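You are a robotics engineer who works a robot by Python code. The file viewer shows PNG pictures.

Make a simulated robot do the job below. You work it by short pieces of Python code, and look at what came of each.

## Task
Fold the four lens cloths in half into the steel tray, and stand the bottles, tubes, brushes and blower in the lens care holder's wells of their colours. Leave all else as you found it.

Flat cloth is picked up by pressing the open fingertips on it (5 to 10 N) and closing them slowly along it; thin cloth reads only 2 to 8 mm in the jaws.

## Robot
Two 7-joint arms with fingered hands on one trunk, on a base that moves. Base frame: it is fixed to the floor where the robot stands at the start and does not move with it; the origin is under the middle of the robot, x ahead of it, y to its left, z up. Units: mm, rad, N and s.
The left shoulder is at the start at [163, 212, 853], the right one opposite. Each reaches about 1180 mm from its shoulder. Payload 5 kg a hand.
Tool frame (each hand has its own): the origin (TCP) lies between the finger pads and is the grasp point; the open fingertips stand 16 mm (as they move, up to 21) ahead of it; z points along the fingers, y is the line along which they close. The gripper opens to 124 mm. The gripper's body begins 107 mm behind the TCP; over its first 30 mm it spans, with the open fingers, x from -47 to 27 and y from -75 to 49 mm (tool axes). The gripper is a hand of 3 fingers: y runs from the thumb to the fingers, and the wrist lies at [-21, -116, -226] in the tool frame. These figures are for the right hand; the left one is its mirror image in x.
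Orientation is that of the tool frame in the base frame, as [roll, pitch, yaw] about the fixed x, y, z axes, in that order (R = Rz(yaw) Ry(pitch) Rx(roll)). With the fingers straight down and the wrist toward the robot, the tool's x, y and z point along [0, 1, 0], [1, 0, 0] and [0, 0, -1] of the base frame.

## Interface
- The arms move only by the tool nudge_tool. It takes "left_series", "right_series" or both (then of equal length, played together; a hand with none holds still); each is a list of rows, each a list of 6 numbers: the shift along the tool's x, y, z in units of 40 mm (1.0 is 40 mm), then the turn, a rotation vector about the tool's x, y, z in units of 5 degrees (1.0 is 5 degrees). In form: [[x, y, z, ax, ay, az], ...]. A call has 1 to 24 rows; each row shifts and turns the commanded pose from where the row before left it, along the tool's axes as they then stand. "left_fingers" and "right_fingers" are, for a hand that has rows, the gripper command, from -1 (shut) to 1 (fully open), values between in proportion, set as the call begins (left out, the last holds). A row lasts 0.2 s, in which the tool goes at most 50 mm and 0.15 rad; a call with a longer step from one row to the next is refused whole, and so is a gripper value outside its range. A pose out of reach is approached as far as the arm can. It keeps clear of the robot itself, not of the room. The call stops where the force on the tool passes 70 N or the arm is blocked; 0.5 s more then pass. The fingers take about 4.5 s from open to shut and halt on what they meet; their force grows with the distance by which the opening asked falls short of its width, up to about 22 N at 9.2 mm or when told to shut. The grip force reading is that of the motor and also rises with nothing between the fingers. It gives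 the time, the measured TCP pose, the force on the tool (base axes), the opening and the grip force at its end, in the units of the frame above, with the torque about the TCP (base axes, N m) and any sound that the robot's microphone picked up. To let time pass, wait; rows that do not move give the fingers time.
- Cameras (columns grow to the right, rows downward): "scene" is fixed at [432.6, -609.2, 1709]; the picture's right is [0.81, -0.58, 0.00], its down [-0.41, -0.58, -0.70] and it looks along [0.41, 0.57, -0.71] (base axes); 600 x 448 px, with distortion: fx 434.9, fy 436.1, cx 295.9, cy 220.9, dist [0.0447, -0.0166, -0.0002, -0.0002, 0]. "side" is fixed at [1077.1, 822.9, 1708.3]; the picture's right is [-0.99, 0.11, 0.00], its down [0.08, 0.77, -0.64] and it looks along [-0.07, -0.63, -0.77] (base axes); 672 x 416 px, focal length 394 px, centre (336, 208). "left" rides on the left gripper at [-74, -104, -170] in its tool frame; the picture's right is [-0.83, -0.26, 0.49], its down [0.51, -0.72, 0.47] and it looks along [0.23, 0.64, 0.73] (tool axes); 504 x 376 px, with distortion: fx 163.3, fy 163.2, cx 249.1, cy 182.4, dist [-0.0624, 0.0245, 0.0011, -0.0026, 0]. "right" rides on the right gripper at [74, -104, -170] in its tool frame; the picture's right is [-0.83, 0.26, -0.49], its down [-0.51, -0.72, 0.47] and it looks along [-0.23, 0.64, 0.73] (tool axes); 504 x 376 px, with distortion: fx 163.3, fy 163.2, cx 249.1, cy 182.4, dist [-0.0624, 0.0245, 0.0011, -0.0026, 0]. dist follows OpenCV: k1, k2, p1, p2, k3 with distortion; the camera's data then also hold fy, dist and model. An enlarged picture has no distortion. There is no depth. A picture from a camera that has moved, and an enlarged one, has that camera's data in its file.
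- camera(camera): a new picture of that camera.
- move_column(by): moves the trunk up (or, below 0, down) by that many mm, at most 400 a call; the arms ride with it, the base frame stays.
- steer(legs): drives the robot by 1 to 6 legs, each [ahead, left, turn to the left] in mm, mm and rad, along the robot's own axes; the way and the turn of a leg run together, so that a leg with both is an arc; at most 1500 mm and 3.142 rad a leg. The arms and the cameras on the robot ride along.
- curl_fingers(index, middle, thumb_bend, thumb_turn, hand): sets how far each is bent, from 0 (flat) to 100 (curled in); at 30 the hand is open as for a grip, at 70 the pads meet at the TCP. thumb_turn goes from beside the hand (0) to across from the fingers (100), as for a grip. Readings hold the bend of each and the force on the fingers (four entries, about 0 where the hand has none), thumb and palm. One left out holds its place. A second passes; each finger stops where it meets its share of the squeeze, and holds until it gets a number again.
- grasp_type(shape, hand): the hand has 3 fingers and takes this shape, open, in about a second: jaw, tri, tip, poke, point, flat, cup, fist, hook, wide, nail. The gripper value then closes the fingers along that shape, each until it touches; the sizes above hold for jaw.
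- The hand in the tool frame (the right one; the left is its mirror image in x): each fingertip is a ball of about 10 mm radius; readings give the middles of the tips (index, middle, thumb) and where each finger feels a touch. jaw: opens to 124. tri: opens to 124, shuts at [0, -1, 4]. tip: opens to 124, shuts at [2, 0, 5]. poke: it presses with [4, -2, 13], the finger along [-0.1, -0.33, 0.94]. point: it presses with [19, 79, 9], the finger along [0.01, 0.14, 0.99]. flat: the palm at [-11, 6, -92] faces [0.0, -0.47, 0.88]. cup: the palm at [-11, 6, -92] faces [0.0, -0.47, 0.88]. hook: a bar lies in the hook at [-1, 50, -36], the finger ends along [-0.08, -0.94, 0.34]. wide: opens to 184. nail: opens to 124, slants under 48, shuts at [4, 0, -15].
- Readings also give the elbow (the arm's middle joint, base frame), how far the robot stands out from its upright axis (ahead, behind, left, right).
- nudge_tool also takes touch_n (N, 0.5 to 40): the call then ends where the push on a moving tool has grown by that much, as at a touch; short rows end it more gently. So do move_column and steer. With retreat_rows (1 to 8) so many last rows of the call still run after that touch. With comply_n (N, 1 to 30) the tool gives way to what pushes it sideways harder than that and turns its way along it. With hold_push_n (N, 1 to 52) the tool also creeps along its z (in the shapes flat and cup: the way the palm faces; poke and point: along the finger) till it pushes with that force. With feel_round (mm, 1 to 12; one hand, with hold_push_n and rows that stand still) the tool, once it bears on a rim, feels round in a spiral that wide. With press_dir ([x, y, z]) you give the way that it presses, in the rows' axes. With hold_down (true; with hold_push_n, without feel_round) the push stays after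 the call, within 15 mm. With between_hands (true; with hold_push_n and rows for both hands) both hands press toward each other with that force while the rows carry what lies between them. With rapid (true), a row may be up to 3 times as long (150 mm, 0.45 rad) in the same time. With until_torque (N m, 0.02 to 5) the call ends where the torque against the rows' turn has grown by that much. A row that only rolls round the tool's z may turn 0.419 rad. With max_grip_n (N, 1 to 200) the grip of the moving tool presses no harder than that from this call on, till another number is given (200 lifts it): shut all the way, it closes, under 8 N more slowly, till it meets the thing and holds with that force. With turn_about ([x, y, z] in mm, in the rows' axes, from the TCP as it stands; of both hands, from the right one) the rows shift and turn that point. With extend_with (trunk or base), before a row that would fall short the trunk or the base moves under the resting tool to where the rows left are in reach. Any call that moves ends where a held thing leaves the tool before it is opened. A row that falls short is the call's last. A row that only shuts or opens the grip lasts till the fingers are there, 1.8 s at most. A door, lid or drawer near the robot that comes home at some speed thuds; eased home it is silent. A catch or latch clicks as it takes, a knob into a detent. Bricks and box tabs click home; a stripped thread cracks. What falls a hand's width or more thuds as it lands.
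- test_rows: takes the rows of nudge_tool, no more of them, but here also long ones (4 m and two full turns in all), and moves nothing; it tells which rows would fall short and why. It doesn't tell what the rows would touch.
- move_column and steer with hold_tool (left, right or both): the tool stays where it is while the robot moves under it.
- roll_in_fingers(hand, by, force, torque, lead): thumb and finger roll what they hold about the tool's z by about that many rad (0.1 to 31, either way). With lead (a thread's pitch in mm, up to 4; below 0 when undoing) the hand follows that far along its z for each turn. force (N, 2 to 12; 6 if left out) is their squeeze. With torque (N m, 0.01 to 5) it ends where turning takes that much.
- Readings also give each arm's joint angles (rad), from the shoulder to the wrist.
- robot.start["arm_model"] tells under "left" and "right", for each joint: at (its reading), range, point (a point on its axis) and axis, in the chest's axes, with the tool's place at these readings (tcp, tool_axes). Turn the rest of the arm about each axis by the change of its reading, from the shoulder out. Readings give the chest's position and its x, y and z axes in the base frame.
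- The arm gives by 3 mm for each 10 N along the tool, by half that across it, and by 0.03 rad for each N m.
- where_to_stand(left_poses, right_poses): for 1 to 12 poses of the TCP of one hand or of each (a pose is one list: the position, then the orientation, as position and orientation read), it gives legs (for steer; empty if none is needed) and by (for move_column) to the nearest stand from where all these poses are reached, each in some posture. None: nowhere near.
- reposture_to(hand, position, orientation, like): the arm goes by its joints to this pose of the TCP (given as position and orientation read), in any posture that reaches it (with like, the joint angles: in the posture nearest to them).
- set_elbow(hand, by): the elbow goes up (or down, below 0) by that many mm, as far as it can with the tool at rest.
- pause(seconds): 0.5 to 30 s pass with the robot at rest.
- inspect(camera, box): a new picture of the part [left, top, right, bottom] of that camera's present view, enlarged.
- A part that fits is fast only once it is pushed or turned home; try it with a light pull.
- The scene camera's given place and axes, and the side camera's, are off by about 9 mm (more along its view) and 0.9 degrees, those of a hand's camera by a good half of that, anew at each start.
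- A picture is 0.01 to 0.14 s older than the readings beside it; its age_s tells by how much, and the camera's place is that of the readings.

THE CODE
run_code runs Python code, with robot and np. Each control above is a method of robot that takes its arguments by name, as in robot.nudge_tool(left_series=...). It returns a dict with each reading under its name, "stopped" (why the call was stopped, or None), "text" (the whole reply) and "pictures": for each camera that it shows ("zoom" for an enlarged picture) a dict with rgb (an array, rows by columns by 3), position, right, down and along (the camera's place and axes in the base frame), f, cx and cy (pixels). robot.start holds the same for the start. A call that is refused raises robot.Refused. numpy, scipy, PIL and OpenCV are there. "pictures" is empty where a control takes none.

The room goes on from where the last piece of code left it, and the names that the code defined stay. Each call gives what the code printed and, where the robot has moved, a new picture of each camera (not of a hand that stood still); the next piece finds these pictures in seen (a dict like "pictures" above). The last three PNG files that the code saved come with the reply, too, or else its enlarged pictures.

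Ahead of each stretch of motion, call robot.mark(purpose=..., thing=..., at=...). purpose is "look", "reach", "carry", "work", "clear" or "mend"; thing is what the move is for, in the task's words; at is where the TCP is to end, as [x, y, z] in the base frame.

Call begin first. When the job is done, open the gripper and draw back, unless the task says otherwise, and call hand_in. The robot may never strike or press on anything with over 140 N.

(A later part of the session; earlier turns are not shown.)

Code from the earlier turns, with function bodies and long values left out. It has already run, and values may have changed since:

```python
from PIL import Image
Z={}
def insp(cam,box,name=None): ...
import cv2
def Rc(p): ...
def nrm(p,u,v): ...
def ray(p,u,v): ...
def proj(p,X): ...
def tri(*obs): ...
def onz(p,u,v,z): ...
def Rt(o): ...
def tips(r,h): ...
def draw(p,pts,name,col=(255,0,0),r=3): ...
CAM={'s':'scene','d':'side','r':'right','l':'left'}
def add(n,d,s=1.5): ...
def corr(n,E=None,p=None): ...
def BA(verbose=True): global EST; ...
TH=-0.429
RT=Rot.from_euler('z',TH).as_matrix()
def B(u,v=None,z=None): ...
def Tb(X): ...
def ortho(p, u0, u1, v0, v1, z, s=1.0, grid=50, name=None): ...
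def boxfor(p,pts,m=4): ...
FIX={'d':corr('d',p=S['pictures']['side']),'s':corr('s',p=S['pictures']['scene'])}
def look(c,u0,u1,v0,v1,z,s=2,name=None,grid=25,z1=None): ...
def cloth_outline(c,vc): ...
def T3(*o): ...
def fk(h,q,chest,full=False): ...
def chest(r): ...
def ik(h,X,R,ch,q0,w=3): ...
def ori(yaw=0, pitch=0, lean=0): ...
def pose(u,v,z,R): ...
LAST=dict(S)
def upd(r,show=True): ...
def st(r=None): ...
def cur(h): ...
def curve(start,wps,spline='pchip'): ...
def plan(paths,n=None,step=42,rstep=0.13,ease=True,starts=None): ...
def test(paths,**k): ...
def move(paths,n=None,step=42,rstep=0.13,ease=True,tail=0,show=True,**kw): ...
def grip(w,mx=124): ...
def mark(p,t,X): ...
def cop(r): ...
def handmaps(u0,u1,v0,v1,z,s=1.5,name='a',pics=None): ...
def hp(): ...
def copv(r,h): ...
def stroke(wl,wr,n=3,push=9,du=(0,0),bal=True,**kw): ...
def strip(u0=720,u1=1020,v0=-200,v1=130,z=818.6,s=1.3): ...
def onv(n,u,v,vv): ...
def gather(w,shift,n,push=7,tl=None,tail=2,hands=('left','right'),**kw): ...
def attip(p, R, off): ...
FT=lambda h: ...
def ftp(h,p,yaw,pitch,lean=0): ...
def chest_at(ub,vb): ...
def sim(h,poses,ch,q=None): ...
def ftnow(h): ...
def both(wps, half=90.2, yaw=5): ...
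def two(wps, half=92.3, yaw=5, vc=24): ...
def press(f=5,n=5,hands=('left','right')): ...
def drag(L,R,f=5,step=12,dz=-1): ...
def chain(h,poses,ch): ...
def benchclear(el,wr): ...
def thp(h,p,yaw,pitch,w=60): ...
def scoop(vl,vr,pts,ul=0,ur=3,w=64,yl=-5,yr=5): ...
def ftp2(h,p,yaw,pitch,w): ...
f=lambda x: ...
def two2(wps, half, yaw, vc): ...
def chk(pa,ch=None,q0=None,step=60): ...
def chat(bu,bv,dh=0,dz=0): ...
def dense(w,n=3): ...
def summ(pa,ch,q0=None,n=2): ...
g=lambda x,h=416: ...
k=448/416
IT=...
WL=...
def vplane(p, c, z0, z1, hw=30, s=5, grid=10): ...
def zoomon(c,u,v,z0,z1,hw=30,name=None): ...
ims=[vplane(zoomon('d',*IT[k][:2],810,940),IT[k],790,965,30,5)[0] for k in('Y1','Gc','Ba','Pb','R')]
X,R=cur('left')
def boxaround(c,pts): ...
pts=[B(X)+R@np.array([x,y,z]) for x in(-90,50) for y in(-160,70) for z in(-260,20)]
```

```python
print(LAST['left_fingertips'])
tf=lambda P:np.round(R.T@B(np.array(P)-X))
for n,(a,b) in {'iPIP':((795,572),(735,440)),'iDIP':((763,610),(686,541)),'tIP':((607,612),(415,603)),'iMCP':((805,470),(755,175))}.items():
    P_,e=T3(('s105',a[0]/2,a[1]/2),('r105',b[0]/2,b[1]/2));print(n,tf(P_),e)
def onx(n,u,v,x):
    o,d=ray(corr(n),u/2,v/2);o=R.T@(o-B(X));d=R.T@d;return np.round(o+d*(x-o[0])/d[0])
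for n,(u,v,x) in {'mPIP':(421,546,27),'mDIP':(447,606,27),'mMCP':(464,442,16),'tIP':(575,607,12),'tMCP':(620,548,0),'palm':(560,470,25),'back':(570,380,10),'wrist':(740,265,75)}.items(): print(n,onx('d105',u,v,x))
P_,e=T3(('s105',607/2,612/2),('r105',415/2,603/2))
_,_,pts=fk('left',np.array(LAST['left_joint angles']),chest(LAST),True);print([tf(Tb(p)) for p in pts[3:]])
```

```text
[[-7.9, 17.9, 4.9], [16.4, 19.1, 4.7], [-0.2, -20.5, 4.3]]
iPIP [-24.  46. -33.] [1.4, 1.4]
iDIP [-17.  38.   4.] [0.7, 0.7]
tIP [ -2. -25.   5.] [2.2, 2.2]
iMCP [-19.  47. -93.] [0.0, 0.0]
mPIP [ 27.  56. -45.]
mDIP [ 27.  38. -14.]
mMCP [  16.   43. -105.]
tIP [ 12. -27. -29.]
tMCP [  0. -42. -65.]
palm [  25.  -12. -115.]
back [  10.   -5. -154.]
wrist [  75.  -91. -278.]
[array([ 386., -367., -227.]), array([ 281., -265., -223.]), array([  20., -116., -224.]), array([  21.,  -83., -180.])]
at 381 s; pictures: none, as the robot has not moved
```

```python
ZT=817.5;ZF=821.0;WALL=1175
PROF={'Y':[(0,16),(60.5,16),(70.5,9),(88.5,9)],'G':[(0,9),(59.5,9),(59.6,10),(71.5,10)],'B':[(0,13),(44.5,13),(54.5,9),(72.5,9)],
      'P':[(0,11),(60,11),(60.1,6),(73,6),(90,7.3),(97,4)],'R':[(0,14.5),(24,14.5),(36,19.5),(51,22),(70,19),(82,6),(83,4.7),(116,2)]}
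def profpts(k):
    p=np.array(PROF[k]);z=np.arange(0,p[-1,0]+.1,1.);r=np.interp(z,p[:,0],p[:,1]);return z,r
PP={k:profpts(k) for k in PROF}
def ditem(P,k,u,v,z0):
    z,r=PP[k];rho=np.hypot(P[:,0]-u,P[:,1]-v)
    return np.min(np.hypot(np.maximum(rho[:,None]-r[None],0),P[:,2:3]-z0-z[None]),axis=1)
def handsph(w,h='left'):
    s=1 if h=='left' else -1;d=(w-18)/2;S=[]
    def chain(pts):
        for a,b in zip(pts[:-1],pts[1:]):
            for t in np.linspace(0,1,5): S.append(np.array(a)*(1-t)+np.array(b)*t)
    for x0,x1 in((-8,-14),(16.4,16.4)):
        chain([(x0,18.5+d,4.8,10),(x0*.8+x1*.2,36+d*.9,-11,11.5),(x0*.5+x1*.5,52+d*.6,-42,12),(x1,42,-100,13)])
    chain([(0,-20.5-d,4.3,10),(0,-31-d*.9,-18,12.5),(0,-47-d*.6,-58,17),(-5,-45-d*.2,-85,22),(0,-35,-110,22)])
    chain([(3,35,-108,22),(8,-20,-135,32),(15,-70,-170,40),(21,-116,-226,62)])
    chain([(-74,-104,-172,24),(-20,-80,-175,15)])
    S=np.array(S);S[:,0]*=s;return S
GP=np.array([4.8,0.8,4.7])
def gpose(u,v,z,yaw,lean=15,pitch=0):
    R=ori(yaw,pitch,lean);return (np.array([u,v,z],float)-Tb(R@GP),R)
def clear(ps,w,obs,h='left',det=False):
    S=handsph(w,h);P=np.array(ps[0])+(S[:,:3]@ps[1].T)@RT;r=S[:,3]
    d={'wall':np.min(WALL-P[:,0]-r),'table':np.min(P[:,2]-ZT-r)}
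    q=np.maximum(np.maximum(np.array([1018,221,0])-P,P-np.array([1164,553,841])),0);d['holder']=np.min(np.linalg.norm(q,axis=1)-r)
    for n,(k,u,v,z0) in obs.items(): d[n]=np.min(ditem(P,k,u,v,z0)-r)
    m=min(d,key=d.get)
    return d if det else (round(d[m]),m)
GH={'Y':79,'G':52,'B':63,'P':50,'R':52};GW={'Y':14,'G':14,'B':14,'P':18,'R':42}
order=[('R','R'),('Pb','P1'),('Pa','P2'),('Y2','Y2'),('Y1','Y1'),('Bb','B2'),('Ba','B1'),('Gc','G3'),('Gb','G2'),('Ga','G1')]
def survey(order,GH,GW):
    obs={n:(n[0],p[0],p[1],ZT) for n,p in IT.items()}
    for n,wl in order:
        k=n[0];obs.pop(n)
        print(n,'pick ',[(y,)+clear(gpose(*IT[n][:2],ZT+GH[k],y),GW[k]+26,obs) for y in(0,-15,-30,-45,-60,-75,-90)])
        print('   place',wl,[(y,)+clear(gpose(*WL[wl],ZF+GH[k],y),GW[k]+12,obs) for y in(-45,-60,-70,-80,-90,-105)])
        obs['w'+wl]=(k,*WL[wl],ZF)
survey(order,GH,GW)
```

```text
R pick  [(0, 10, 'Bb'), (-15, 18, 'Bb'), (-30, 23, 'holder'), (-45, 15, 'Gc'), (-60, 1, 'Gc'), (-75, -10, 'Gc'), (-90, -6, 'Gc')]
   place R [(-45, -12, 'wall'), (-60, 0, 'wall'), (-70, 7, 'wall'), (-80, 16, 'wall'), (-90, 19, 'holder'), (-105, -7, 'wall')]
Pb pick  [(0, -10, 'wall'), (-15, -8, 'wall'), (-30, -2, 'wall'), (-45, 8, 'wall'), (-60, 18, 'Ba'), (-75, 23, 'Ba'), (-90, 32, 'Ba')]
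   place P1 [(-45, -7, 'wall'), (-60, 4, 'wall'), (-70, 9, 'wR'), (-80, 3, 'wR'), (-90, -2, 'wR'), (-105, -8, 'wR')]
Pa pick  [(0, 35, 'Gb'), (-15, 32, 'Y2'), (-30, 37, 'table'), (-45, 37, 'table'), (-60, 37, 'table'), (-75, 37, 'table'), (-90, 37, 'table')]
   place P2 [(-45, -7, 'wall'), (-60, 4, 'wall'), (-70, 11, 'wall'), (-80, 11, 'wP1'), (-90, 4, 'wP1'), (-105, -7, 'wall')]
Y2 pick  [(0, 18, 'Ga'), (-15, 12, 'Ga'), (-30, 9, 'Ga'), (-45, 10, 'Ga'), (-60, 14, 'Ga'), (-75, 22, 'Ga'), (-90, 30, 'Ga')]
   place Y2 [(-45, -6, 'wall'), (-60, -7, 'wR'), (-70, -4, 'wR'), (-80, 5, 'wR'), (-90, 1, 'wR'), (-105, -7, 'wall')]
Y1 pick  [(0, 13, 'Ga'), (-15, 17, 'Ga'), (-30, 23, 'Ga'), (-45, 31, 'Ga'), (-60, 39, 'Ga'), (-75, 46, 'Ga'), (-90, 38, 'Ga')]
   place Y1 [(-45, -6, 'wall'), (-60, 2, 'wY2'), (-70, 2, 'wY2'), (-80, 5, 'wY2'), (-90, 9, 'wY2'), (-105, -7, 'wall')]
Bb pick  [(0, -21, 'wall'), (-15, -19, 'wall'), (-30, -13, 'wall'), (-45, -3, 'wall'), (-60, 9, 'wall'), (-75, 19, 'wall'), (-90, 28, 'wall')]
   place B2 [(-45, 23, 'wP2'), (-60, 27, 'wP2'), (-70, 30, 'holder'), (-80, 30, 'holder'), (-90, 30, 'holder'), (-105, 30, 'holder')]
Ba pick  [(0, 50, 'table'), (-15, 50, 'table'), (-30, 50, 'table'), (-45, 50, 'table'), (-60, 50, 'table'), (-75, 50, 'table'), (-90, 50, 'table')]
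   place B1 [(-45, 8, 'wB2'), (-60, 2, 'wB2'), (-70, 2, 'wB2'), (-80, 5, 'wB2'), (-90, 9, 'wB2'), (-105, 7, 'wB2')]
Gc pick  [(0, 39, 'table'), (-15, 39, 'table'), (-30, 39, 'table'), (-45, 39, 'table'), (-60, 39, 'table'), (-75, 39, 'table'), (-90, 39, 'table')]
   place G3 [(-45, 4, 'wB1'), (-60, -4, 'wB1'), (-70, -3, 'wB1'), (-80, 2, 'wB1'), (-90, 3, 'wB1'), (-105, 4, 'wB1')]
Gb pick  [(0, -7, 'wall'), (-15, -5, 'wall'), (-30, 1, 'wall'), (-45, 10, 'wall'), (-60, 22, 'wall'), (-75, 33, 'wall'), (-90, 39, 'table')]
   place G2 [(-45, 3, 'wG3'), (-60, -3, 'wG3'), (-70, -3, 'wG3'), (-80, 1, 'wG3'), (-90, 3, 'wG3'), (-105, 3, 'wG3')]
Ga pick  [(0, 39, 'table'), (-15, 39, 'table'), (-30, 39, 'table'), (-45, 39, 'table'), (-60, 39, 'table'), (-75, 39, 'table'), (-90, 39, 'table')]
   place G1 [(-45, 3, 'wG2'), (-60, -3, 'wG2'), (-70, -3, 'wG2'), (-80, 1, 'wG2'), (-90, 3, 'wG2'), (-105, 3, 'wG2')]
at 381 s; pictures: none, as the robot has not moved
```

```python
def survey(order,GH,GW,lean=15,yp=(-15,-30,-45,-60,-75,-90),yq=(-50,-60,-65,-70,-75,-80,-90)):
    obs={n:(n[0],p[0],p[1],ZT) for n,p in IT.items()}
    for n,wl in order:
        k=n[0];obs.pop(n)
        print(n,'pick ',' '.join('%d:%d%s'%((y,)+clear(gpose(*IT[n][:2],ZT+GH[k],y,lean),GW[k]+26,obs)) for y in yp))
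        print('   place',wl,' '.join('%d:%d%s'%((y,)+clear(gpose(*WL[wl],ZF+GH[k],y,lean),GW[k]+10,obs)) for y in yq))
        obs['w'+wl]=(k,*WL[wl],ZF)
o2=[('R','R'),('Y1','Y1'),('Y2','Y2'),('Pb','P1'),('Pa','P2'),('Gc','G1'),('Ga','G2'),('Gb','G3'),('Bb','B1'),('Ba','B2')]
o3=[('Y1','Y1'),('Y2','Y2'),('R','R'),('Pb','P1'),('Pa','P2'),('Gc','G1'),('Ga','G2'),('Gb','G3'),('Bb','B1'),('Ba','B2')]
GH={'Y':79,'G':52,'B':63,'P':52,'R':53}
survey(o3,GH,GW,15);print();survey(o3,GH,GW,22)
print();survey(o3[:3],dict(GH,Y=52),dict(GW,Y=29),18)
```

```text
Y1 pick  -15:17Ga -30:23Ga -45:31Ga -60:39Ga -75:46Ga -90:38Ga
   place Y1 -50:-3wall -60:5wall -65:9wall -70:12wall -75:15wall -80:18wall -90:22wall
Y2 pick  -15:12Ga -30:9Ga -45:10Ga -60:14Ga -75:22Ga -90:30Ga
   place Y2 -50:-2wall -60:5wall -65:9wall -70:12wall -75:15wall -80:17wY1 -90:13wY1
R pick  -15:18Bb -30:24holder -45:15Gc -60:1Gc -75:-9Gc -90:-6Gc
   place R -50:-8wall -60:0wall -65:4wall -70:8wall -75:4wY2 -80:1wY2 -90:-4wY2
Pb pick  -15:-8wall -30:-2wall -45:8wall -60:19Ba -75:24Ba -90:33Ba
   place P1 -50:-3wall -60:4wall -65:8wall -70:10wR -75:7wR -80:4wR -90:-1wR
Pa pick  -15:37Gb -30:39table -45:39table -60:39table -75:39table -90:39table
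   place P2 -50:-3wall -60:5wall -65:8wall -70:11wall -75:14wall -80:12wP1 -90:4wP1
Gc pick  -15:39table -30:39table -45:39table -60:39table -75:39table -90:39table
   place G1 -50:17wY1 -60:19holder -65:19holder -70:19holder -75:19holder -80:19holder -90:19holder
Ga pick  -15:39table -30:39table -45:39table -60:39table -75:39table -90:39table
   place G2 -50:17wY2 -60:19holder -65:19holder -70:19holder -75:17wG1 -80:14wG1 -90:9wG1
Gb pick  -15:-5wall -30:1wall -45:10wall -60:22wall -75:33wall -90:39table
   place G3 -50:13wR -60:16wR -65:18wR -70:19holder -75:17wG2 -80:14wG2 -90:9wG2
Bb pick  -15:-19wall -30:-13wall -45:-3wall -60:9wall -75:19wall -90:28wall
   place B1 -50:24wP1 -60:27wG3 -65:24wG3 -70:21wG3 -75:19wG3 -80:17wG3 -90:13wG3
Ba pick  -15:50table -30:50table -45:50table -60:50table -75:50table -90:50table
   place B2 -50:24wP2 -60:28wP2 -65:25wB1 -70:22wB1 -75:20wB1 -80:17wB1 -90:13wB1

Y1 pick  -15:18Ga -30:24Ga -45:32Ga -60:39Ga -75:46Ga -90:38Ga
   place Y1 -50:2wall -60:8wall -65:11wall -70:14wall -75:17wall -80:19wall -90:22wall
Y2 pick  -15:12Ga -30:9Ga -45:9Ga -60:14Ga -75:21Ga -90:29Ga
   place Y2 -50:2wall -60:8wall -65:11wall -70:14wall -75:17wall -80:18wY1 -90:14wY1
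R pick  -15:20Bb -30:23holder -45:15Gc -60:3Gc -75:-9Gc -90:-8Gc
   place R -50:-5wall -60:2wall -65:6wall -70:8wY2 -75:5wY2 -80:2wY2 -90:-4wY2
Pb pick  -15:-7wall -30:1wall -45:12wall -60:16Ba -75:19Ba -90:28Ba
   place P1 -50:1wall -60:7wall -65:10wall -70:11wR -75:8wR -80:5wR -90:0wR
Pa pick  -15:37table -30:37table -45:37table -60:37table -75:37table -90:37table
   place P2 -50:1wall -60:7wall -65:10wall -70:13wall -75:16wall -80:15wP1 -90:7wP1
Gc pick  -15:37table -30:37table -45:37table -60:37table -75:37table -90:37table
   place G1 -50:17holder -60:17holder -65:17holder -70:17holder -75:17holder -80:17holder -90:17holder
Ga pick  -15:37table -30:37table -45:37table -60:37table -75:37table -90:37table
   place G2 -50:17holder -60:17holder -65:17holder -70:17holder -75:17holder -80:15wG1 -90:10wG1
Gb pick  -15:-3wall -30:4wall -45:14wall -60:24wall -75:35wall -90:37table
   place G3 -50:14wR -60:17wR -65:17holder -70:17holder -75:17holder -80:15wG2 -90:10wG2
Bb pick  -15:-17wall -30:-10wall -45:1wall -60:11wall -75:21wall -90:28wall
   place B1 -50:25wP1 -60:28wG3 -65:25wG3 -70:23wG3 -75:20wG3 -80:18wG3 -90:13wG3
Ba pick  -15:48table -30:48table -45:48table -60:48table -75:48table -90:48table
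   place B2 -50:26wP2 -60:28holder -65:26wB1 -70:23wB1 -75:21wB1 -80:18wB1 -90:13wB1

Y1 pick  -15:13Ga -30:22Ga -45:32Ga -60:38table -75:38table -90:38table
   place Y1 -50:-4wall -60:4wall -65:7wall -70:10wall -75:14wall -80:17wall -90:18holder
Y2 pick  -15:2Ga -30:-9Ga -45:-10Ga -60:0Ga -75:12Ga -90:25Ga
   place Y2 -50:-3wall -60:4wall -65:7wall -70:10wall -75:9wY1 -80:6wY1 -90:1wY1
R pick  -15:19Bb -30:23holder -45:15Gc -60:2Gc -75:-9Gc -90:-7Gc
   place R -50:-6wall -60:1wall -65:5wall -70:8wY2 -75:5wY2 -80:1wY2 -90:-4wY2
at 381 s; pictures: none, as the robot has not moved
```

```python
GH={'Y':51,'G':52,'B':63,'P':52,'R':53};GW={'Y':29,'G':14,'B':14,'P':18,'R':42};LEAN=18
PY={'Y1':-60,'Y2':-85,'R':-32,'Pb':-70,'Pa':-50,'Gc':-60,'Ga':-50,'Gb':-65,'Bb':-75,'Ba':-55}
def qs(ch):
    q=np.array(LAST['left_joint angles'])
    for n,wl in o3:
        k=n[0]
        for tag,ps in(('pick '+n,gpose(*IT[n][:2],ZT+GH[k],PY[n],LEAN)),('  well '+wl,gpose(*WL[wl],ZF+GH[k],-71,LEAN))):
            for it in range(4): q,e=ik('left',B(ps[0]),ps[1],ch,q)
            pts=fk('left',q,ch,True)[2]
            print('%-10s'%tag,'err %.1f'%e,' '.join('%5.2f'%x for x in q),'el',np.round(Tb(pts[3])),'wr',np.round(Tb(pts[5])))
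qs(chest(LAST))
```

```text
pick Y1    err 0.0  2.01  1.44 -1.28  1.63  1.91 -1.03 -1.06 el [ 239. 1082. 1056.] wr [ 679. 1040. 1093.]
  well Y1  err 0.0  2.17  0.29 -1.30  0.65  1.71 -1.08 -1.09 el [ 615.  719. 1053.] wr [1042.  609. 1096.]
pick Y2    err 0.0  2.00  1.09 -1.13  1.08  2.01 -1.43 -1.64 el [ 393. 1022. 1027.] wr [ 827. 1082. 1093.]
  well Y2  err 0.0  2.17  0.20 -1.28  0.63  1.65 -1.06 -1.02 el [ 622.  680. 1051.] wr [1042.  544. 1096.]
pick R     err 0.0  2.08  0.62 -1.27  1.35  1.05 -1.14  0.06 el [ 551.  867. 1019.] wr [ 911.  621. 1095.]
  well R   err 0.0  2.13  0.08 -1.10  0.56  1.44 -1.10 -0.99 el [ 627.  624. 1041.] wr [1042.  480. 1098.]
pick Pb    err 0.9  2.17  0.43 -0.96  0.30  1.60 -1.32 -1.56 el [ 594.  787. 1062.] wr [1021.  900. 1093.]
  well P1  err 0.2  2.19 -0.04 -1.24  0.40  1.57 -1.04 -1.00 el [ 625.  561. 1063.] wr [1042.  415. 1097.]
pick Pa    err 0.0  2.03  0.93 -1.10  0.93  1.67 -1.15 -1.09 el [ 454.  978. 1024.] wr [ 887. 1040. 1094.]
  well P2  err 7.5  2.23 -0.19 -1.40  0.22  1.75 -0.98 -1.05 el [ 612.  490. 1079.] wr [1033.  353. 1095.]
pick Gc    err 0.0  2.13  0.78 -1.36  1.31  1.58 -1.00 -0.67 el [ 509.  926. 1041.] wr [ 909.  742. 1094.]
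  well G1  err 0.0  2.12  0.48 -1.29  1.07  1.60 -1.06 -0.84 el [ 584.  807. 1033.] wr [ 975.  609. 1097.]
pick Ga    err 0.0  1.99  1.35 -1.23  1.50  1.78 -1.02 -0.91 el [ 281. 1072. 1046.] wr [ 721. 1050. 1094.]
  well G2  err 0.0  2.13  0.40 -1.31  1.06  1.56 -1.04 -0.76 el [ 599.  771. 1036.] wr [ 976.  545. 1097.]
pick Gb    err 41.7  2.20  0.54 -1.06  0.17  1.72 -1.27 -1.71 el [ 572.  835. 1076.] wr [ 966. 1037. 1088.]
  well G3  err 0.0  2.09  0.29 -1.20  1.02  1.42 -1.08 -0.70 el [ 612.  721. 1016.] wr [ 975.  480. 1097.]
pick Bb    err 0.0  2.12  0.36 -1.05  0.58  1.61 -1.25 -1.31 el [ 605.  754. 1040.] wr [1042.  723. 1105.]
  well B1  err 0.0  2.10  0.18 -1.18  0.95  1.36 -1.09 -0.66 el [ 622.  668. 1021.] wr [ 976.  415. 1108.]
pick Ba    err 0.0  2.02  0.78 -1.02  0.96  1.55 -1.18 -1.01 el [ 501.  931. 1012.] wr [ 934.  930. 1105.]
  well B2  err 0.0  2.14  0.07 -1.25  0.84  1.39 -1.05 -0.63 el [ 627.  615. 1038.] wr [ 975.  351. 1108.]
at 381 s; pictures: none, as the robot has not moved
```

```python
print(LAST['stands out'])
b0=np.array([47.7,399.6]);ch0=chest(LAST)
qs(chat(175,510))
```

```text
[1000.0, 300.0, 280.0, 690.0]
pick Y1    err 0.0  2.14  1.65 -1.43  2.12  1.77 -0.92 -0.75 el [ 267. 1202. 1071.] wr [ 679. 1040. 1093.]
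  well Y1  err 0.0  2.17  0.46 -1.42  1.30  1.52 -0.97 -0.53 el [ 717.  907. 1050.] wr [1042.  609. 1096.]
pick Y2    err 0.0  1.94  1.37 -1.19  1.71  2.04 -1.19 -1.35 el [ 399. 1185. 1044.] wr [ 827. 1082. 1093.]
  well Y2  err 0.0  2.13  0.35 -1.35  1.25  1.41 -1.02 -0.47 el [ 734.  857. 1033.] wr [1042.  544. 1096.]
pick R     err 0.0  2.12  0.65 -1.37  1.75  0.95 -1.28  0.45 el [ 672.  989. 1032.] wr [ 911.  621. 1095.]
  well R   err 0.0  2.08  0.22 -1.25  1.18  1.29 -1.08 -0.44 el [ 746.  798. 1012.] wr [1042.  480. 1098.]
pick Pb    err 0.0  1.96  0.81 -1.07  1.33  1.59 -1.17 -0.92 el [ 618. 1049.  992.] wr [1022.  901. 1094.]
  well P1  err 0.0  2.11  0.10 -1.28  1.08  1.28 -1.05 -0.41 el [ 752.  742. 1022.] wr [1042.  415. 1097.]
pick Pa    err 0.0  1.95  1.21 -1.16  1.61  1.58 -1.03 -0.64 el [ 466. 1160. 1027.] wr [ 887. 1040. 1094.]
  well P2  err 0.0  2.18 -0.01 -1.42  0.94  1.38 -0.97 -0.39 el [ 753.  684. 1055.] wr [1042.  351. 1097.]
pick Gc    err 0.0  2.09  0.85 -1.34  1.78  1.33 -1.03 -0.21 el [ 610. 1063. 1030.] wr [ 909.  742. 1094.]
  well G1  err 0.0  2.09  0.55 -1.31  1.54  1.37 -1.05 -0.37 el [ 697.  945. 1020.] wr [ 975.  609. 1097.]
pick Ga    err 0.0  2.02  1.57 -1.31  2.01  1.64 -0.92 -0.56 el [ 305. 1201. 1069.] wr [ 721. 1050. 1094.]
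  well G2  err 0.0  2.14  0.45 -1.38  1.50  1.35 -1.02 -0.29 el [ 719.  901. 1036.] wr [ 976.  545. 1097.]
pick Gb    err 0.0  2.00  0.93 -1.10  1.14  1.74 -1.19 -1.14 el [ 578. 1090. 1014.] wr [1013. 1064. 1094.]
  well G3  err 0.0  2.05  0.31 -1.25  1.43  1.22 -1.12 -0.26 el [735. 839. 999.] wr [ 975.  480. 1097.]
pick Bb    err 0.0  2.01  0.58 -1.12  1.33  1.49 -1.16 -0.76 el [685. 960. 993.] wr [1042.  723. 1105.]
  well B1  err 0.0  2.07  0.19 -1.25  1.34  1.18 -1.13 -0.23 el [ 747.  781. 1007.] wr [ 976.  415. 1108.]
pick Ba    err 0.0  1.94  1.02 -1.09  1.60  1.46 -1.10 -0.55 el [ 544. 1114. 1005.] wr [ 934.  930. 1105.]
  well B2  err 0.0  2.13  0.07 -1.33  1.23  1.21 -1.08 -0.19 el [ 753.  726. 1032.] wr [ 975.  351. 1108.]
at 381 s; pictures: none, as the robot has not moved
```

```python
D=np.array([103,100,0])
hv=gpose(*IT['Y1'][:2],ZT+GH['Y']+72,PY['Y1'],LEAN)
pa={'left':[((900,260,965),ori(-12,6,3)),((760,600,975),ori(-38,2,11)),(hv[0]-D,hv[1])],
    'right':[((900,-70,950),ori(6,10,0)),((740,-50,975),ori(10,15,0)),((620,-20,980),ori(14,20,0))]}
test(pa,step=45)
mark('reach','yellow bottle',hv[0])
r=move(pa,step=45,left_fingers=grip(56),right_fingers=1)
if not r['stopped']:
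    hd=LAST['robot x, y, heading'][2]-TH
    r=upd(robot.steer(legs=[[D[0]*np.cos(hd)+D[1]*np.sin(hd),-D[0]*np.sin(hd)+D[1]*np.cos(hd),0]]))
```

```text
20 rows: every row is in reach
left fingertips at the last pose, as now bent (base frame): [[967.0, 486.0, 941.0], [990.0, 487.0, 949.0], [971.0, 524.0, 945.0]]
right fingertips at the last pose, as now bent (base frame): [[576.0, -272.0, 983.0], [572.0, -295.0, 983.0], [538.0, -274.0, 970.0]]
["left joints allow a turn about the tool's z of: [2.793, -2.269]", "right joints allow a turn about the tool's z of: [1.571, -3.491]"]
l [674.  863.3 948.4] rot [ 18.3   0.4 -60. ] w 53.8 g 0.2 F [-0.9 -0.7 -0.2] ff [0.0, 0.0, 0.1, 0.0, 0.0, 0.1] elb [ 168. 1091. 1074.] q [2.22, 1.59, -1.33, 2.03, 1.83, -1.09, -0.73]
r [620.5 -20.3 980.8] rot [ -0.3 -19.7  14.2] w 119.1 g 0.0 F [ 0.3 -0.3  0.2] ff [0.0, 0.0, 0.0, 0.1, 0.0, 0.1] elb [  45. -275. 1137.] q [1.79, 1.91, -0.99, 2.38, 1.41, -0.65, 0.46]
t 385.2 base [ 47.7 399.6] -0.418 chest [ 133.7  399.5 1078. ]
l [776.4 962.7 948.7] rot [ 18.3   0.5 -59.9] w 53.8 g 0.1 F [-0.8 -0.6 -0.1] ff [0.0, 0.1, 0.0, 0.0, 0.1, 0.0] elb [ 272. 1190. 1074.] q [2.22, 1.59, -1.33, 2.04, 1.82, -1.09, -0.73]
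r [723.8  79.1 980.8] rot [ -0.1 -19.9  14.1] w 119.1 g 0.1 F [ 0.4 -0.4  0. ] ff [0.0, 0.0, 0.0, 0.0, 0.0, 0.0] elb [ 149. -175. 1138.] q [1.79, 1.91, -1.0, 2.38, 1.41, -0.65, 0.46]
t 387.4 base [148.5 501.2] -0.419 chest [ 236.7  498.5 1078.1]
at 387 s; pictures: scene, right, left, side
```

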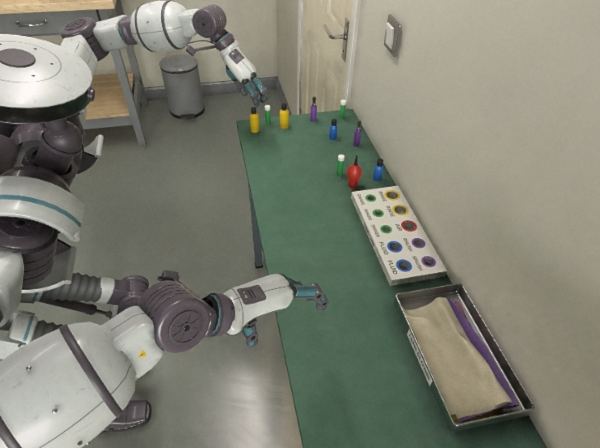

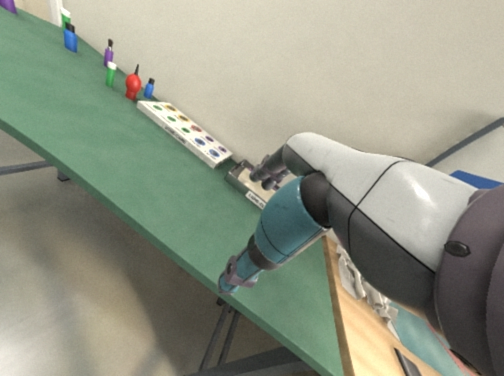

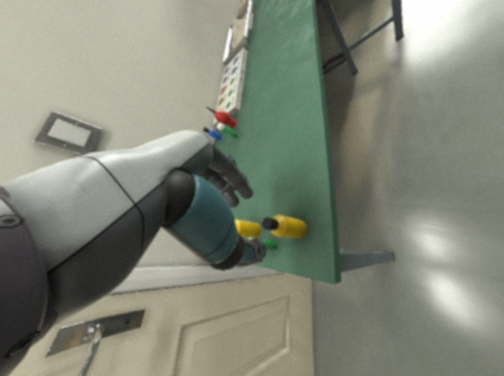

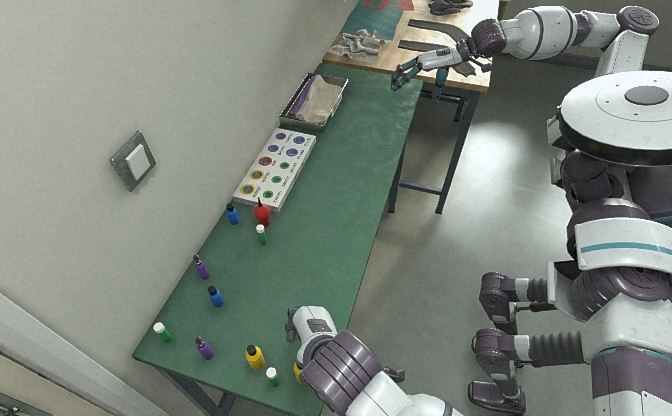

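```python
def raw(c): return corr(c,p=robot.camera(camera=CAM[c])['pictures'][CAM[c]])
def zoom(c,pts,pad=2,full=None):
    full=full or (FIX[c] if c in FIX else raw(c))
    q=proj(full,np.array([B(p) for p in pts]));H,W=full['rgb'].shape[:2]
    lo=q.min(0)-pad;hi=q.max(0)+pad;ce=(lo+hi)/2;sz=np.maximum(hi-lo,[W/6,H/6]);s=max(sz[0]/W,sz[1]/H);sz=np.array([W,H])*s
    lo=np.clip(ce-sz/2,0,[W,H]-sz)
    return corr(c,p=insp(CAM[c],[float(x) for x in np.r_[lo,lo+sz]]))
def circ(c,r,n=48,R=None):
    t=np.linspace(0,2*np.pi,n);P=np.c_[r*np.cos(t),r*np.sin(t),0*t]
    return np.array(c)+(P@R.T if R is not None else P)
def ballc(p,c,r):
    d=np.array(c)-Tb(p['position']);d/=np.linalg.norm(d);a=np.cross(d,[0,0,1]);a/=np.linalg.norm(a);return circ(c,r,R=np.c_[a,np.cross(d,a),d])
def over(p,curves,s=2,col=(255,0,255)):
    im=cv2.resize(np.ascontiguousarray(p['rgb']),None,fx=s,fy=s,interpolation=cv2.INTER_CUBIC)
    for cu in curves:
        q=(proj(p,np.array(cu)@RT.T)+.5)*s-.5
        for x,y in q: cv2.circle(im,(int(round(x*8)),int(round(y*8))),6,col,-1,cv2.LINE_AA,3)
    return im
def tipsT(h='left'):
    X,R=cur(h);return X+(np.array(LAST[h+'_fingertips'])@R.T)@RT
def itemc(k,u,v,z0): return [circ((u,v,z0+z),r) for z,r in PROF[k]]
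print(EST['cam'])
u,v=IT['Y1'][:2]
pts=[(u+a,v+b,z) for a in(-35,35) for b in(-45,45) for z in(815,950)]
pl=zoom('l',pts);ps=zoom('s',pts)
Image.fromarray(over(pl,itemc('Y',u,v,ZT)+[ballc(pl,t,10) for t in tipsT()])).save('a.png')
Image.fromarray(over(ps,itemc('Y',u,v,ZT)+[ballc(ps,t,10) for t in tipsT()])).save('b.png')
```

```text
{'scene': array([ 1.1,  0.1,  9.8,  0. , -0. , -0. ]), 'side': array([ 1.8,  0.2, -7.5, -0. , -0. , -0. ]), 'right': array([ 1.2,  1.8,  0.8,  0. , -0. ,  0. ]), 'left': array([-0.6, -1.1,  1.3,  0. ,  0. ,  0. ])}
at 387 s; pictures: a.png, b.png
```

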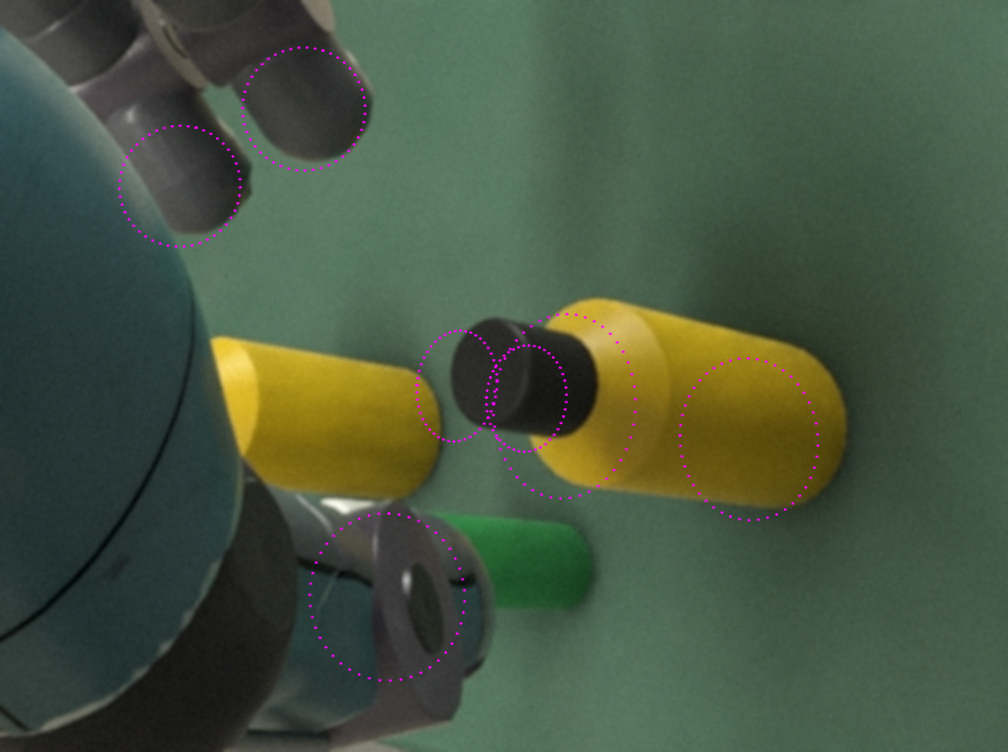

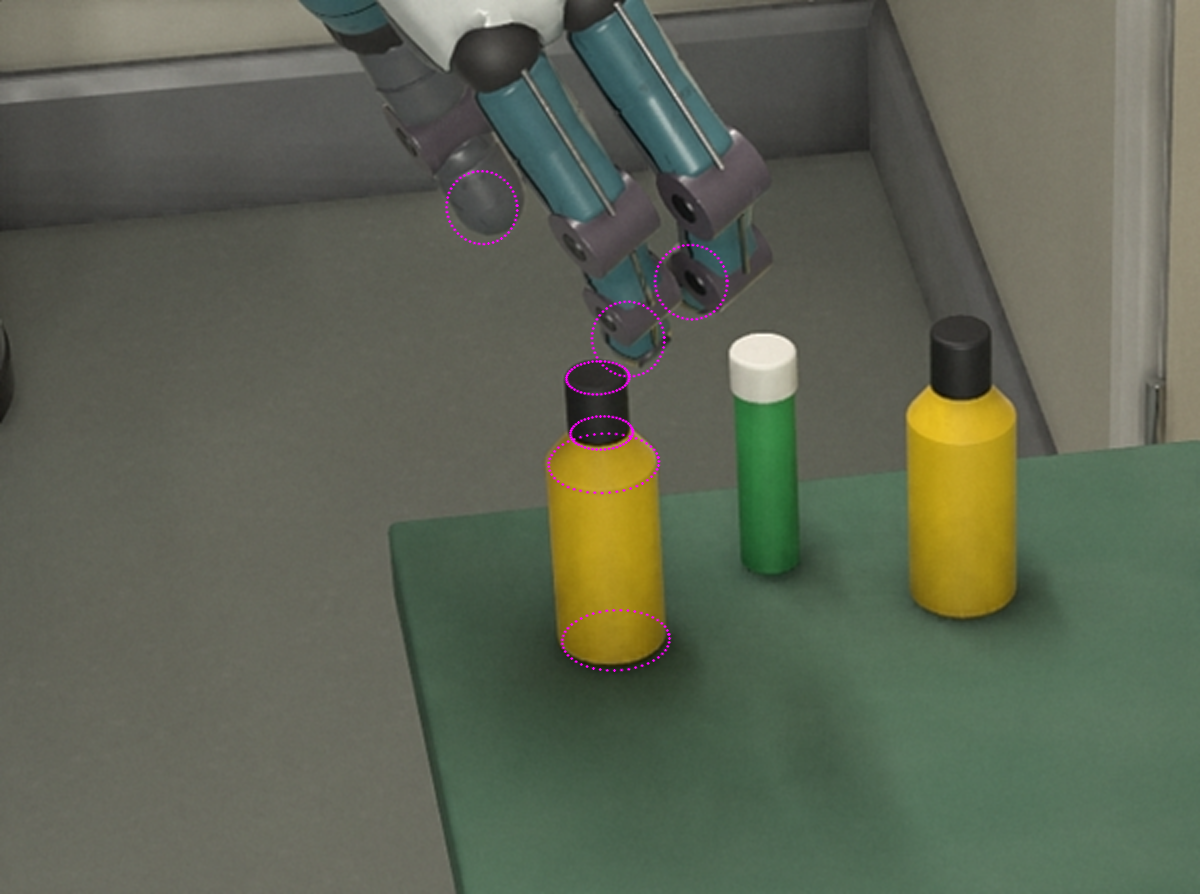

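```python
from scipy.ndimage import gaussian_filter, gaussian_filter1d, map_coordinates
CV={'Y':(.5,.5,-1),'B':(-.5,-.5,1),'R':(1,-.5,-.5),'P':(.5,-1,.5),'G':(-.5,1,-.5)}
BODY={'Y':(3,58),'G':(3,57),'B':(3,42),'P':(3,57),'R':(3,70)}
def score(im,k): return im.astype(float)@np.array(CV[k])
def peak(g,i0,i1):
    i0=max(int(i0),1);i1=min(int(i1),len(g)-2);i=i0+np.argmax(g[i0:i1+1]);a,b,c=g[i-1:i+2];den=a-2*b+c
    return i+(0.5*(a-c)/den if den<0 and b>=a and b>=c else 0),b
def sil(p,k,u,v,z0,srch=7,s=5,hw=32,zr=None,thr=None):
    # midline of the item on the vertical plane through (u,v); returns lateral offset at the foot, slope, lowest point
    z1=z0+PROF[k][-1][0]+25;zl=z0-45
    im,rt=vplane(p,(u,v),zl,z1,hw,s,0);S=gaussian_filter(score(im,k),(2,1.5));gx=np.gradient(S,axis=1)*s
    zz,rr=PP[k];rows=[];a,b=zr or BODY[k]
    for z in np.arange(a,b,1.):
        r=np.interp(z,zz,rr);y=int(round((z1-z0-z)*s))
        xl,gl=peak(gx[y],(hw-r-srch)*s,(hw-r+srch)*s);xr,gr=peak(-gx[y],(hw+r-srch)*s,(hw+r+srch)*s)
        rows.append((z,(xl+xr)/2/s-hw,(xr-xl)/2/s-r,min(gl,gr),xl,xr,y))
    A=np.array(rows);ok=A[:,3]>(thr or 0.35*np.percentile(A[:,3],85))
    if k!='R':
        cand=A[ok,2];w0=cand[np.argmax([(np.abs(cand-c)<.35).sum()-.01*abs(c) for c in cand])];ok&=np.abs(A[:,2]-w0)<.5
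    else: ok&=np.abs(A[:,2])<(1+3*(A[:,0]>20))
    for it in range(3):
        c=np.polyfit(A[ok,0],A[ok,1],1);res=A[:,1]-np.polyval(c,A[:,0]);ok&=np.abs(res)<max(.25,2*np.std(res[ok]))
    xc=int(round((c[1]+hw)*s));col=gaussian_filter1d(score(im,k)[:,xc-5:xc+6].mean(1),1.5);gy=-np.gradient(col)*s
    cp=Tb(p['position']);Dh=np.hypot(cp[0]-u,cp[1]-v);r0=rr[0];zexp=cp[2]+(z0-cp[2])*Dh/(Dh-r0)
    yb,gb=peak(gy,(z1-zexp-12)*s,(z1-zexp+12)*s);zb=z1-yb/s
    out=im.copy()
    for row,o in zip(A,ok):
        for x in row[4:6]: cv2.circle(out,(int(round(x)),int(row[6])),1,(255,0,255) if o else (90,90,90),-1)
    cv2.circle(out,(xc,int(yb)),3,(255,0,255),1)
    return dict(x=c[1],sl=c[0],n=int(ok.sum()),dr=float(np.mean(A[ok,2])),zb=zb,rt=rt,cp=cp,uv=np.array([u,v]),z0=z0,r=r0,im=out,span=(A[ok,0].min(),A[ok,0].max()))
def foot(m,z):
    # foot centre from one view, the foot's height being z
    P=np.r_[m['uv']+m['rt'][:2]*(m['x']+m['sl']*(m['zb']-m['z0'])),m['zb']];d=P-m['cp'];Q=m['cp']+d*(z-m['cp'][2])/d[2]
    return Q[:2]+m['r']*d[:2]/np.linalg.norm(d[:2])
def desc(m): return 'x %.2f tilt %.2f deg n %d span %s dr %.2f zb %.1f'%(m['x'],np.degrees(m['sl']),m['n'],m['span'],m['dr'],m['zb'])
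def itemzoom(c,k,u,v,z0,hw=28):
    return zoom(c,[(u+a,v+b,z) for a in(-hw,hw) for b in(-hw,hw) for z in(z0-3,z0+min(PROF[k][-1][0],90))])
ims=[]
for c in 'ls':
    m=sil(itemzoom(c,'Y',u,v,ZT),'Y',u,v,ZT);print(c,desc(m),np.round(foot(m,ZT)-[u,v],2),np.round(m['rt'],2));ims.append(m['im']);globals()['m'+c]=m
for n in('Ga','Pa','R','Ba'):
    m=sil(itemzoom('s',n[0],*IT[n][:2],ZT),n[0],*IT[n][:2],ZT);print(n,desc(m),np.round(foot(m,ZT)-IT[n][:2],2));ims.append(m['im'])
def hcat(ims,name):
    H=max(i.shape[0] for i in ims);Image.fromarray(np.hstack([np.pad(i,((H-i.shape[0],0),(0,4),(0,0))) for i in ims])).save(name+'.png')
hcat(ims,'a')
```

```text
l x 3.65 tilt -0.37 deg n 53 span (np.float64(3.0), np.float64(55.0)) dr 0.82 zb 777.5 [-6.1 -3. ] [-0.1 -1.   0. ]
s x -1.14 tilt 0.31 deg n 55 span (np.float64(3.0), np.float64(57.0)) dr -0.09 zb 808.8 [-0.9  3.1] [ 1.  -0.1  0. ]
Ga x -1.41 tilt 0.25 deg n 54 span (np.float64(3.0), np.float64(56.0)) dr -0.24 zb 814.7 [-0.8  4.8]
Pa x -0.33 tilt 0.22 deg n 54 span (np.float64(3.0), np.float64(56.0)) dr -0.15 zb 813.3 [0.8 4.4]
R x -0.11 tilt 0.22 deg n 67 span (np.float64(3.0), np.float64(69.0)) dr 0.12 zb 806.3 [0.4 1.4]
Ba x -0.80 tilt 0.20 deg n 39 span (np.float64(3.0), np.float64(41.0)) dr -0.06 zb 810.0 [-0.1  2.3]
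at 387 s; pictures: a.png
```

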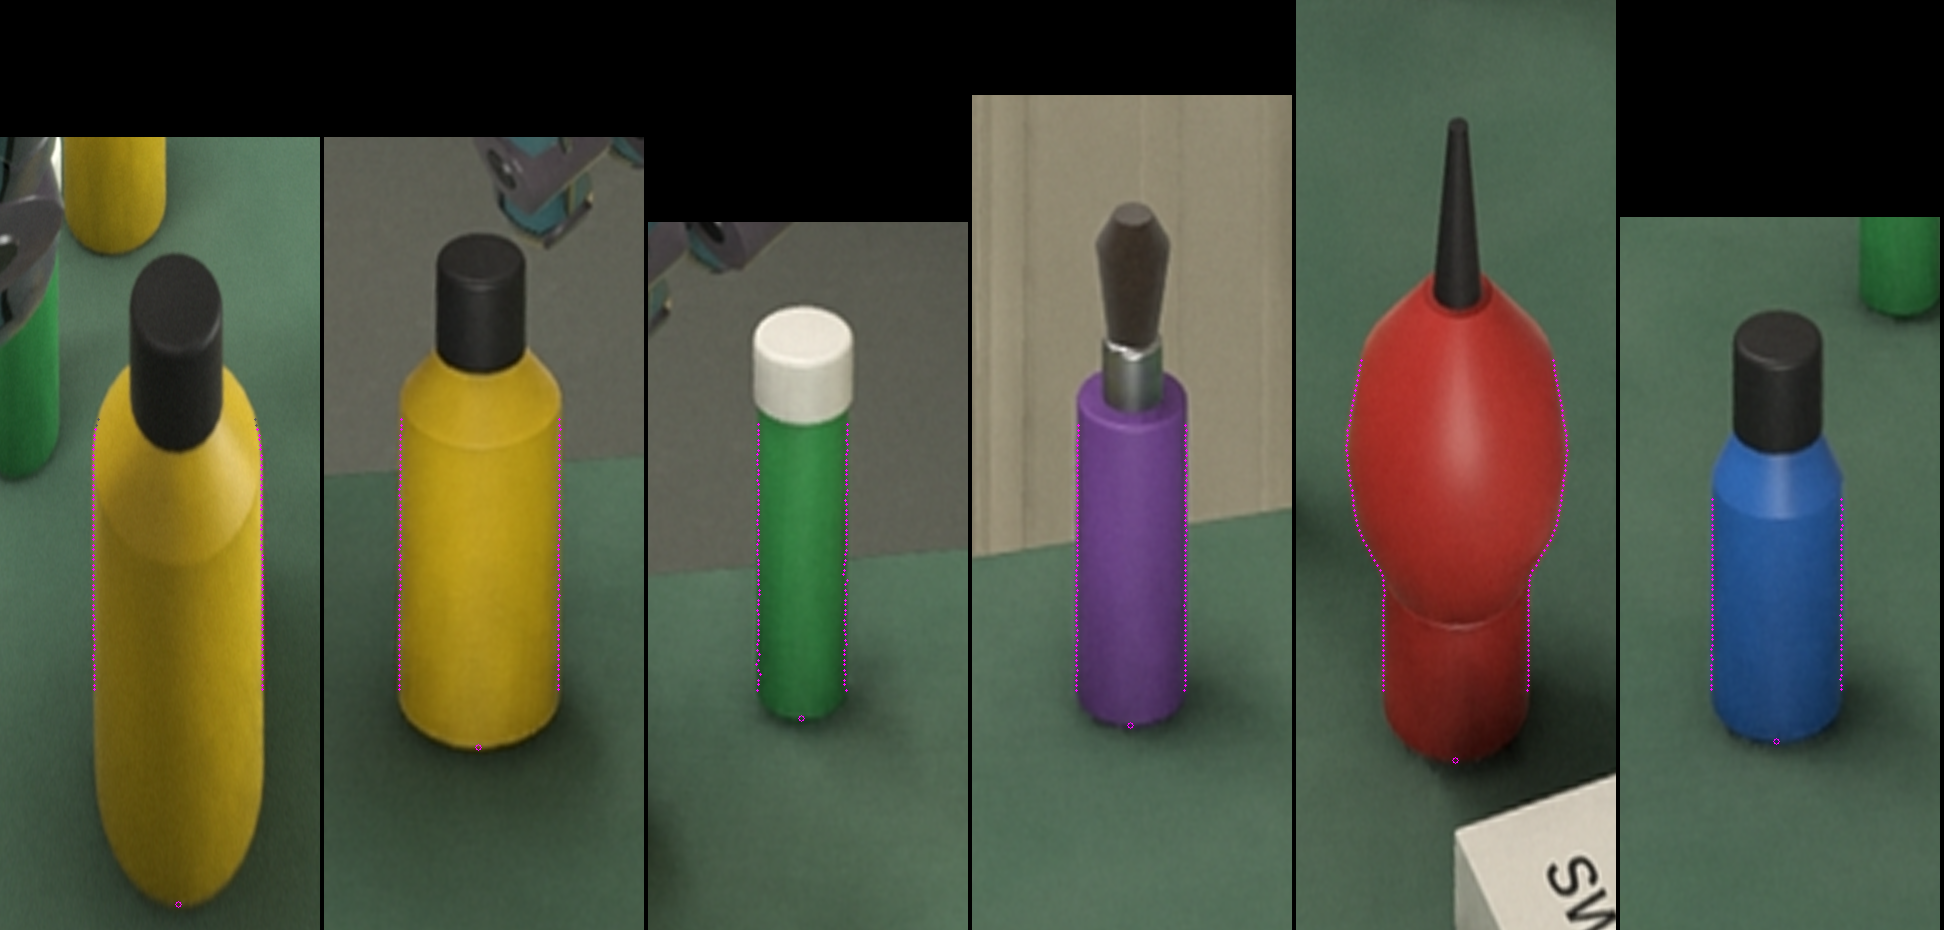

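```python
off=np.array([-3.2,-2,-1.5])
g=gpose(u+off[0],v+off[1],ZT+GH['Y']+off[2],PY['Y1'],LEAN)
mark('reach','yellow bottle',g[0])
r=move({'left':[(g[0]+[0,0,40],g[1]),g]},step=22)
def gpt():
    X,R=cur('left');return X+Tb(R@GP)
print(gpt())
ims=[]
for c in 'ls':
    m=sil(itemzoom(c,'Y',u,v,ZT),'Y',u,v,ZT,zr=(3,40));print(c,desc(m),np.round(foot(m,ZT)-[u,v],2),np.round(m['rt'],2));ims.append(m['im'])
pts=[(u+a,v+b,z) for a in(-35,35) for b in(-45,45) for z in(815,910)]
pl=zoom('l',pts);ps=zoom('s',pts)
Image.fromarray(over(pl,itemc('Y',*gpt()[:2],ZT)+[ballc(pl,t,10) for t in tipsT()])).save('a.png')
Image.fromarray(over(ps,itemc('Y',*gpt()[:2],ZT)+[ballc(ps,t,10) for t in tipsT()])).save('b.png')
```

```text
["left joints allow a turn about the tool's z of: [2.793, -2.443]"]
l [776.6 961.9 869.3] rot [ 17.9  -0.  -59.9] w 53.8 g 0.1 F [-1.  -0.6  0.1] ff [0.0, 0.1, 0.0, 0.0, 0.1, 0.1] elb [ 262. 1191. 1070.] q [2.09, 1.61, -1.39, 2.06, 1.78, -0.93, -0.77]
r [724.2  79.4 980.7] rot [ -0.2 -19.9  14.2] w 119.1 g 0.0 F [ 0.1 -0.5  0.1] ff [0.0, 0.0, 0.1, 0.0, 0.0, 0.1] elb [ 149. -175. 1138.] q [1.79, 1.91, -1.0, 2.38, 1.41, -0.65, 0.46]
t 388.8 base [148.6 501.2] -0.419 chest [ 237.   499.  1078.1]
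[782.2 964.2 866.3]
l x 3.05 tilt -0.40 deg n 37 span (np.float64(3.0), np.float64(39.0)) dr 0.88 zb 790.4 [-5.2 -2.5] [-0.1 -1.   0. ]
s x -1.17 tilt 0.82 deg n 11 span (np.float64(3.0), np.float64(38.0)) dr 0.07 zb 808.8 [-1.   3.1] [ 1.  -0.1  0. ]
at 389 s; pictures: scene, left, side, a.png, b.png
```

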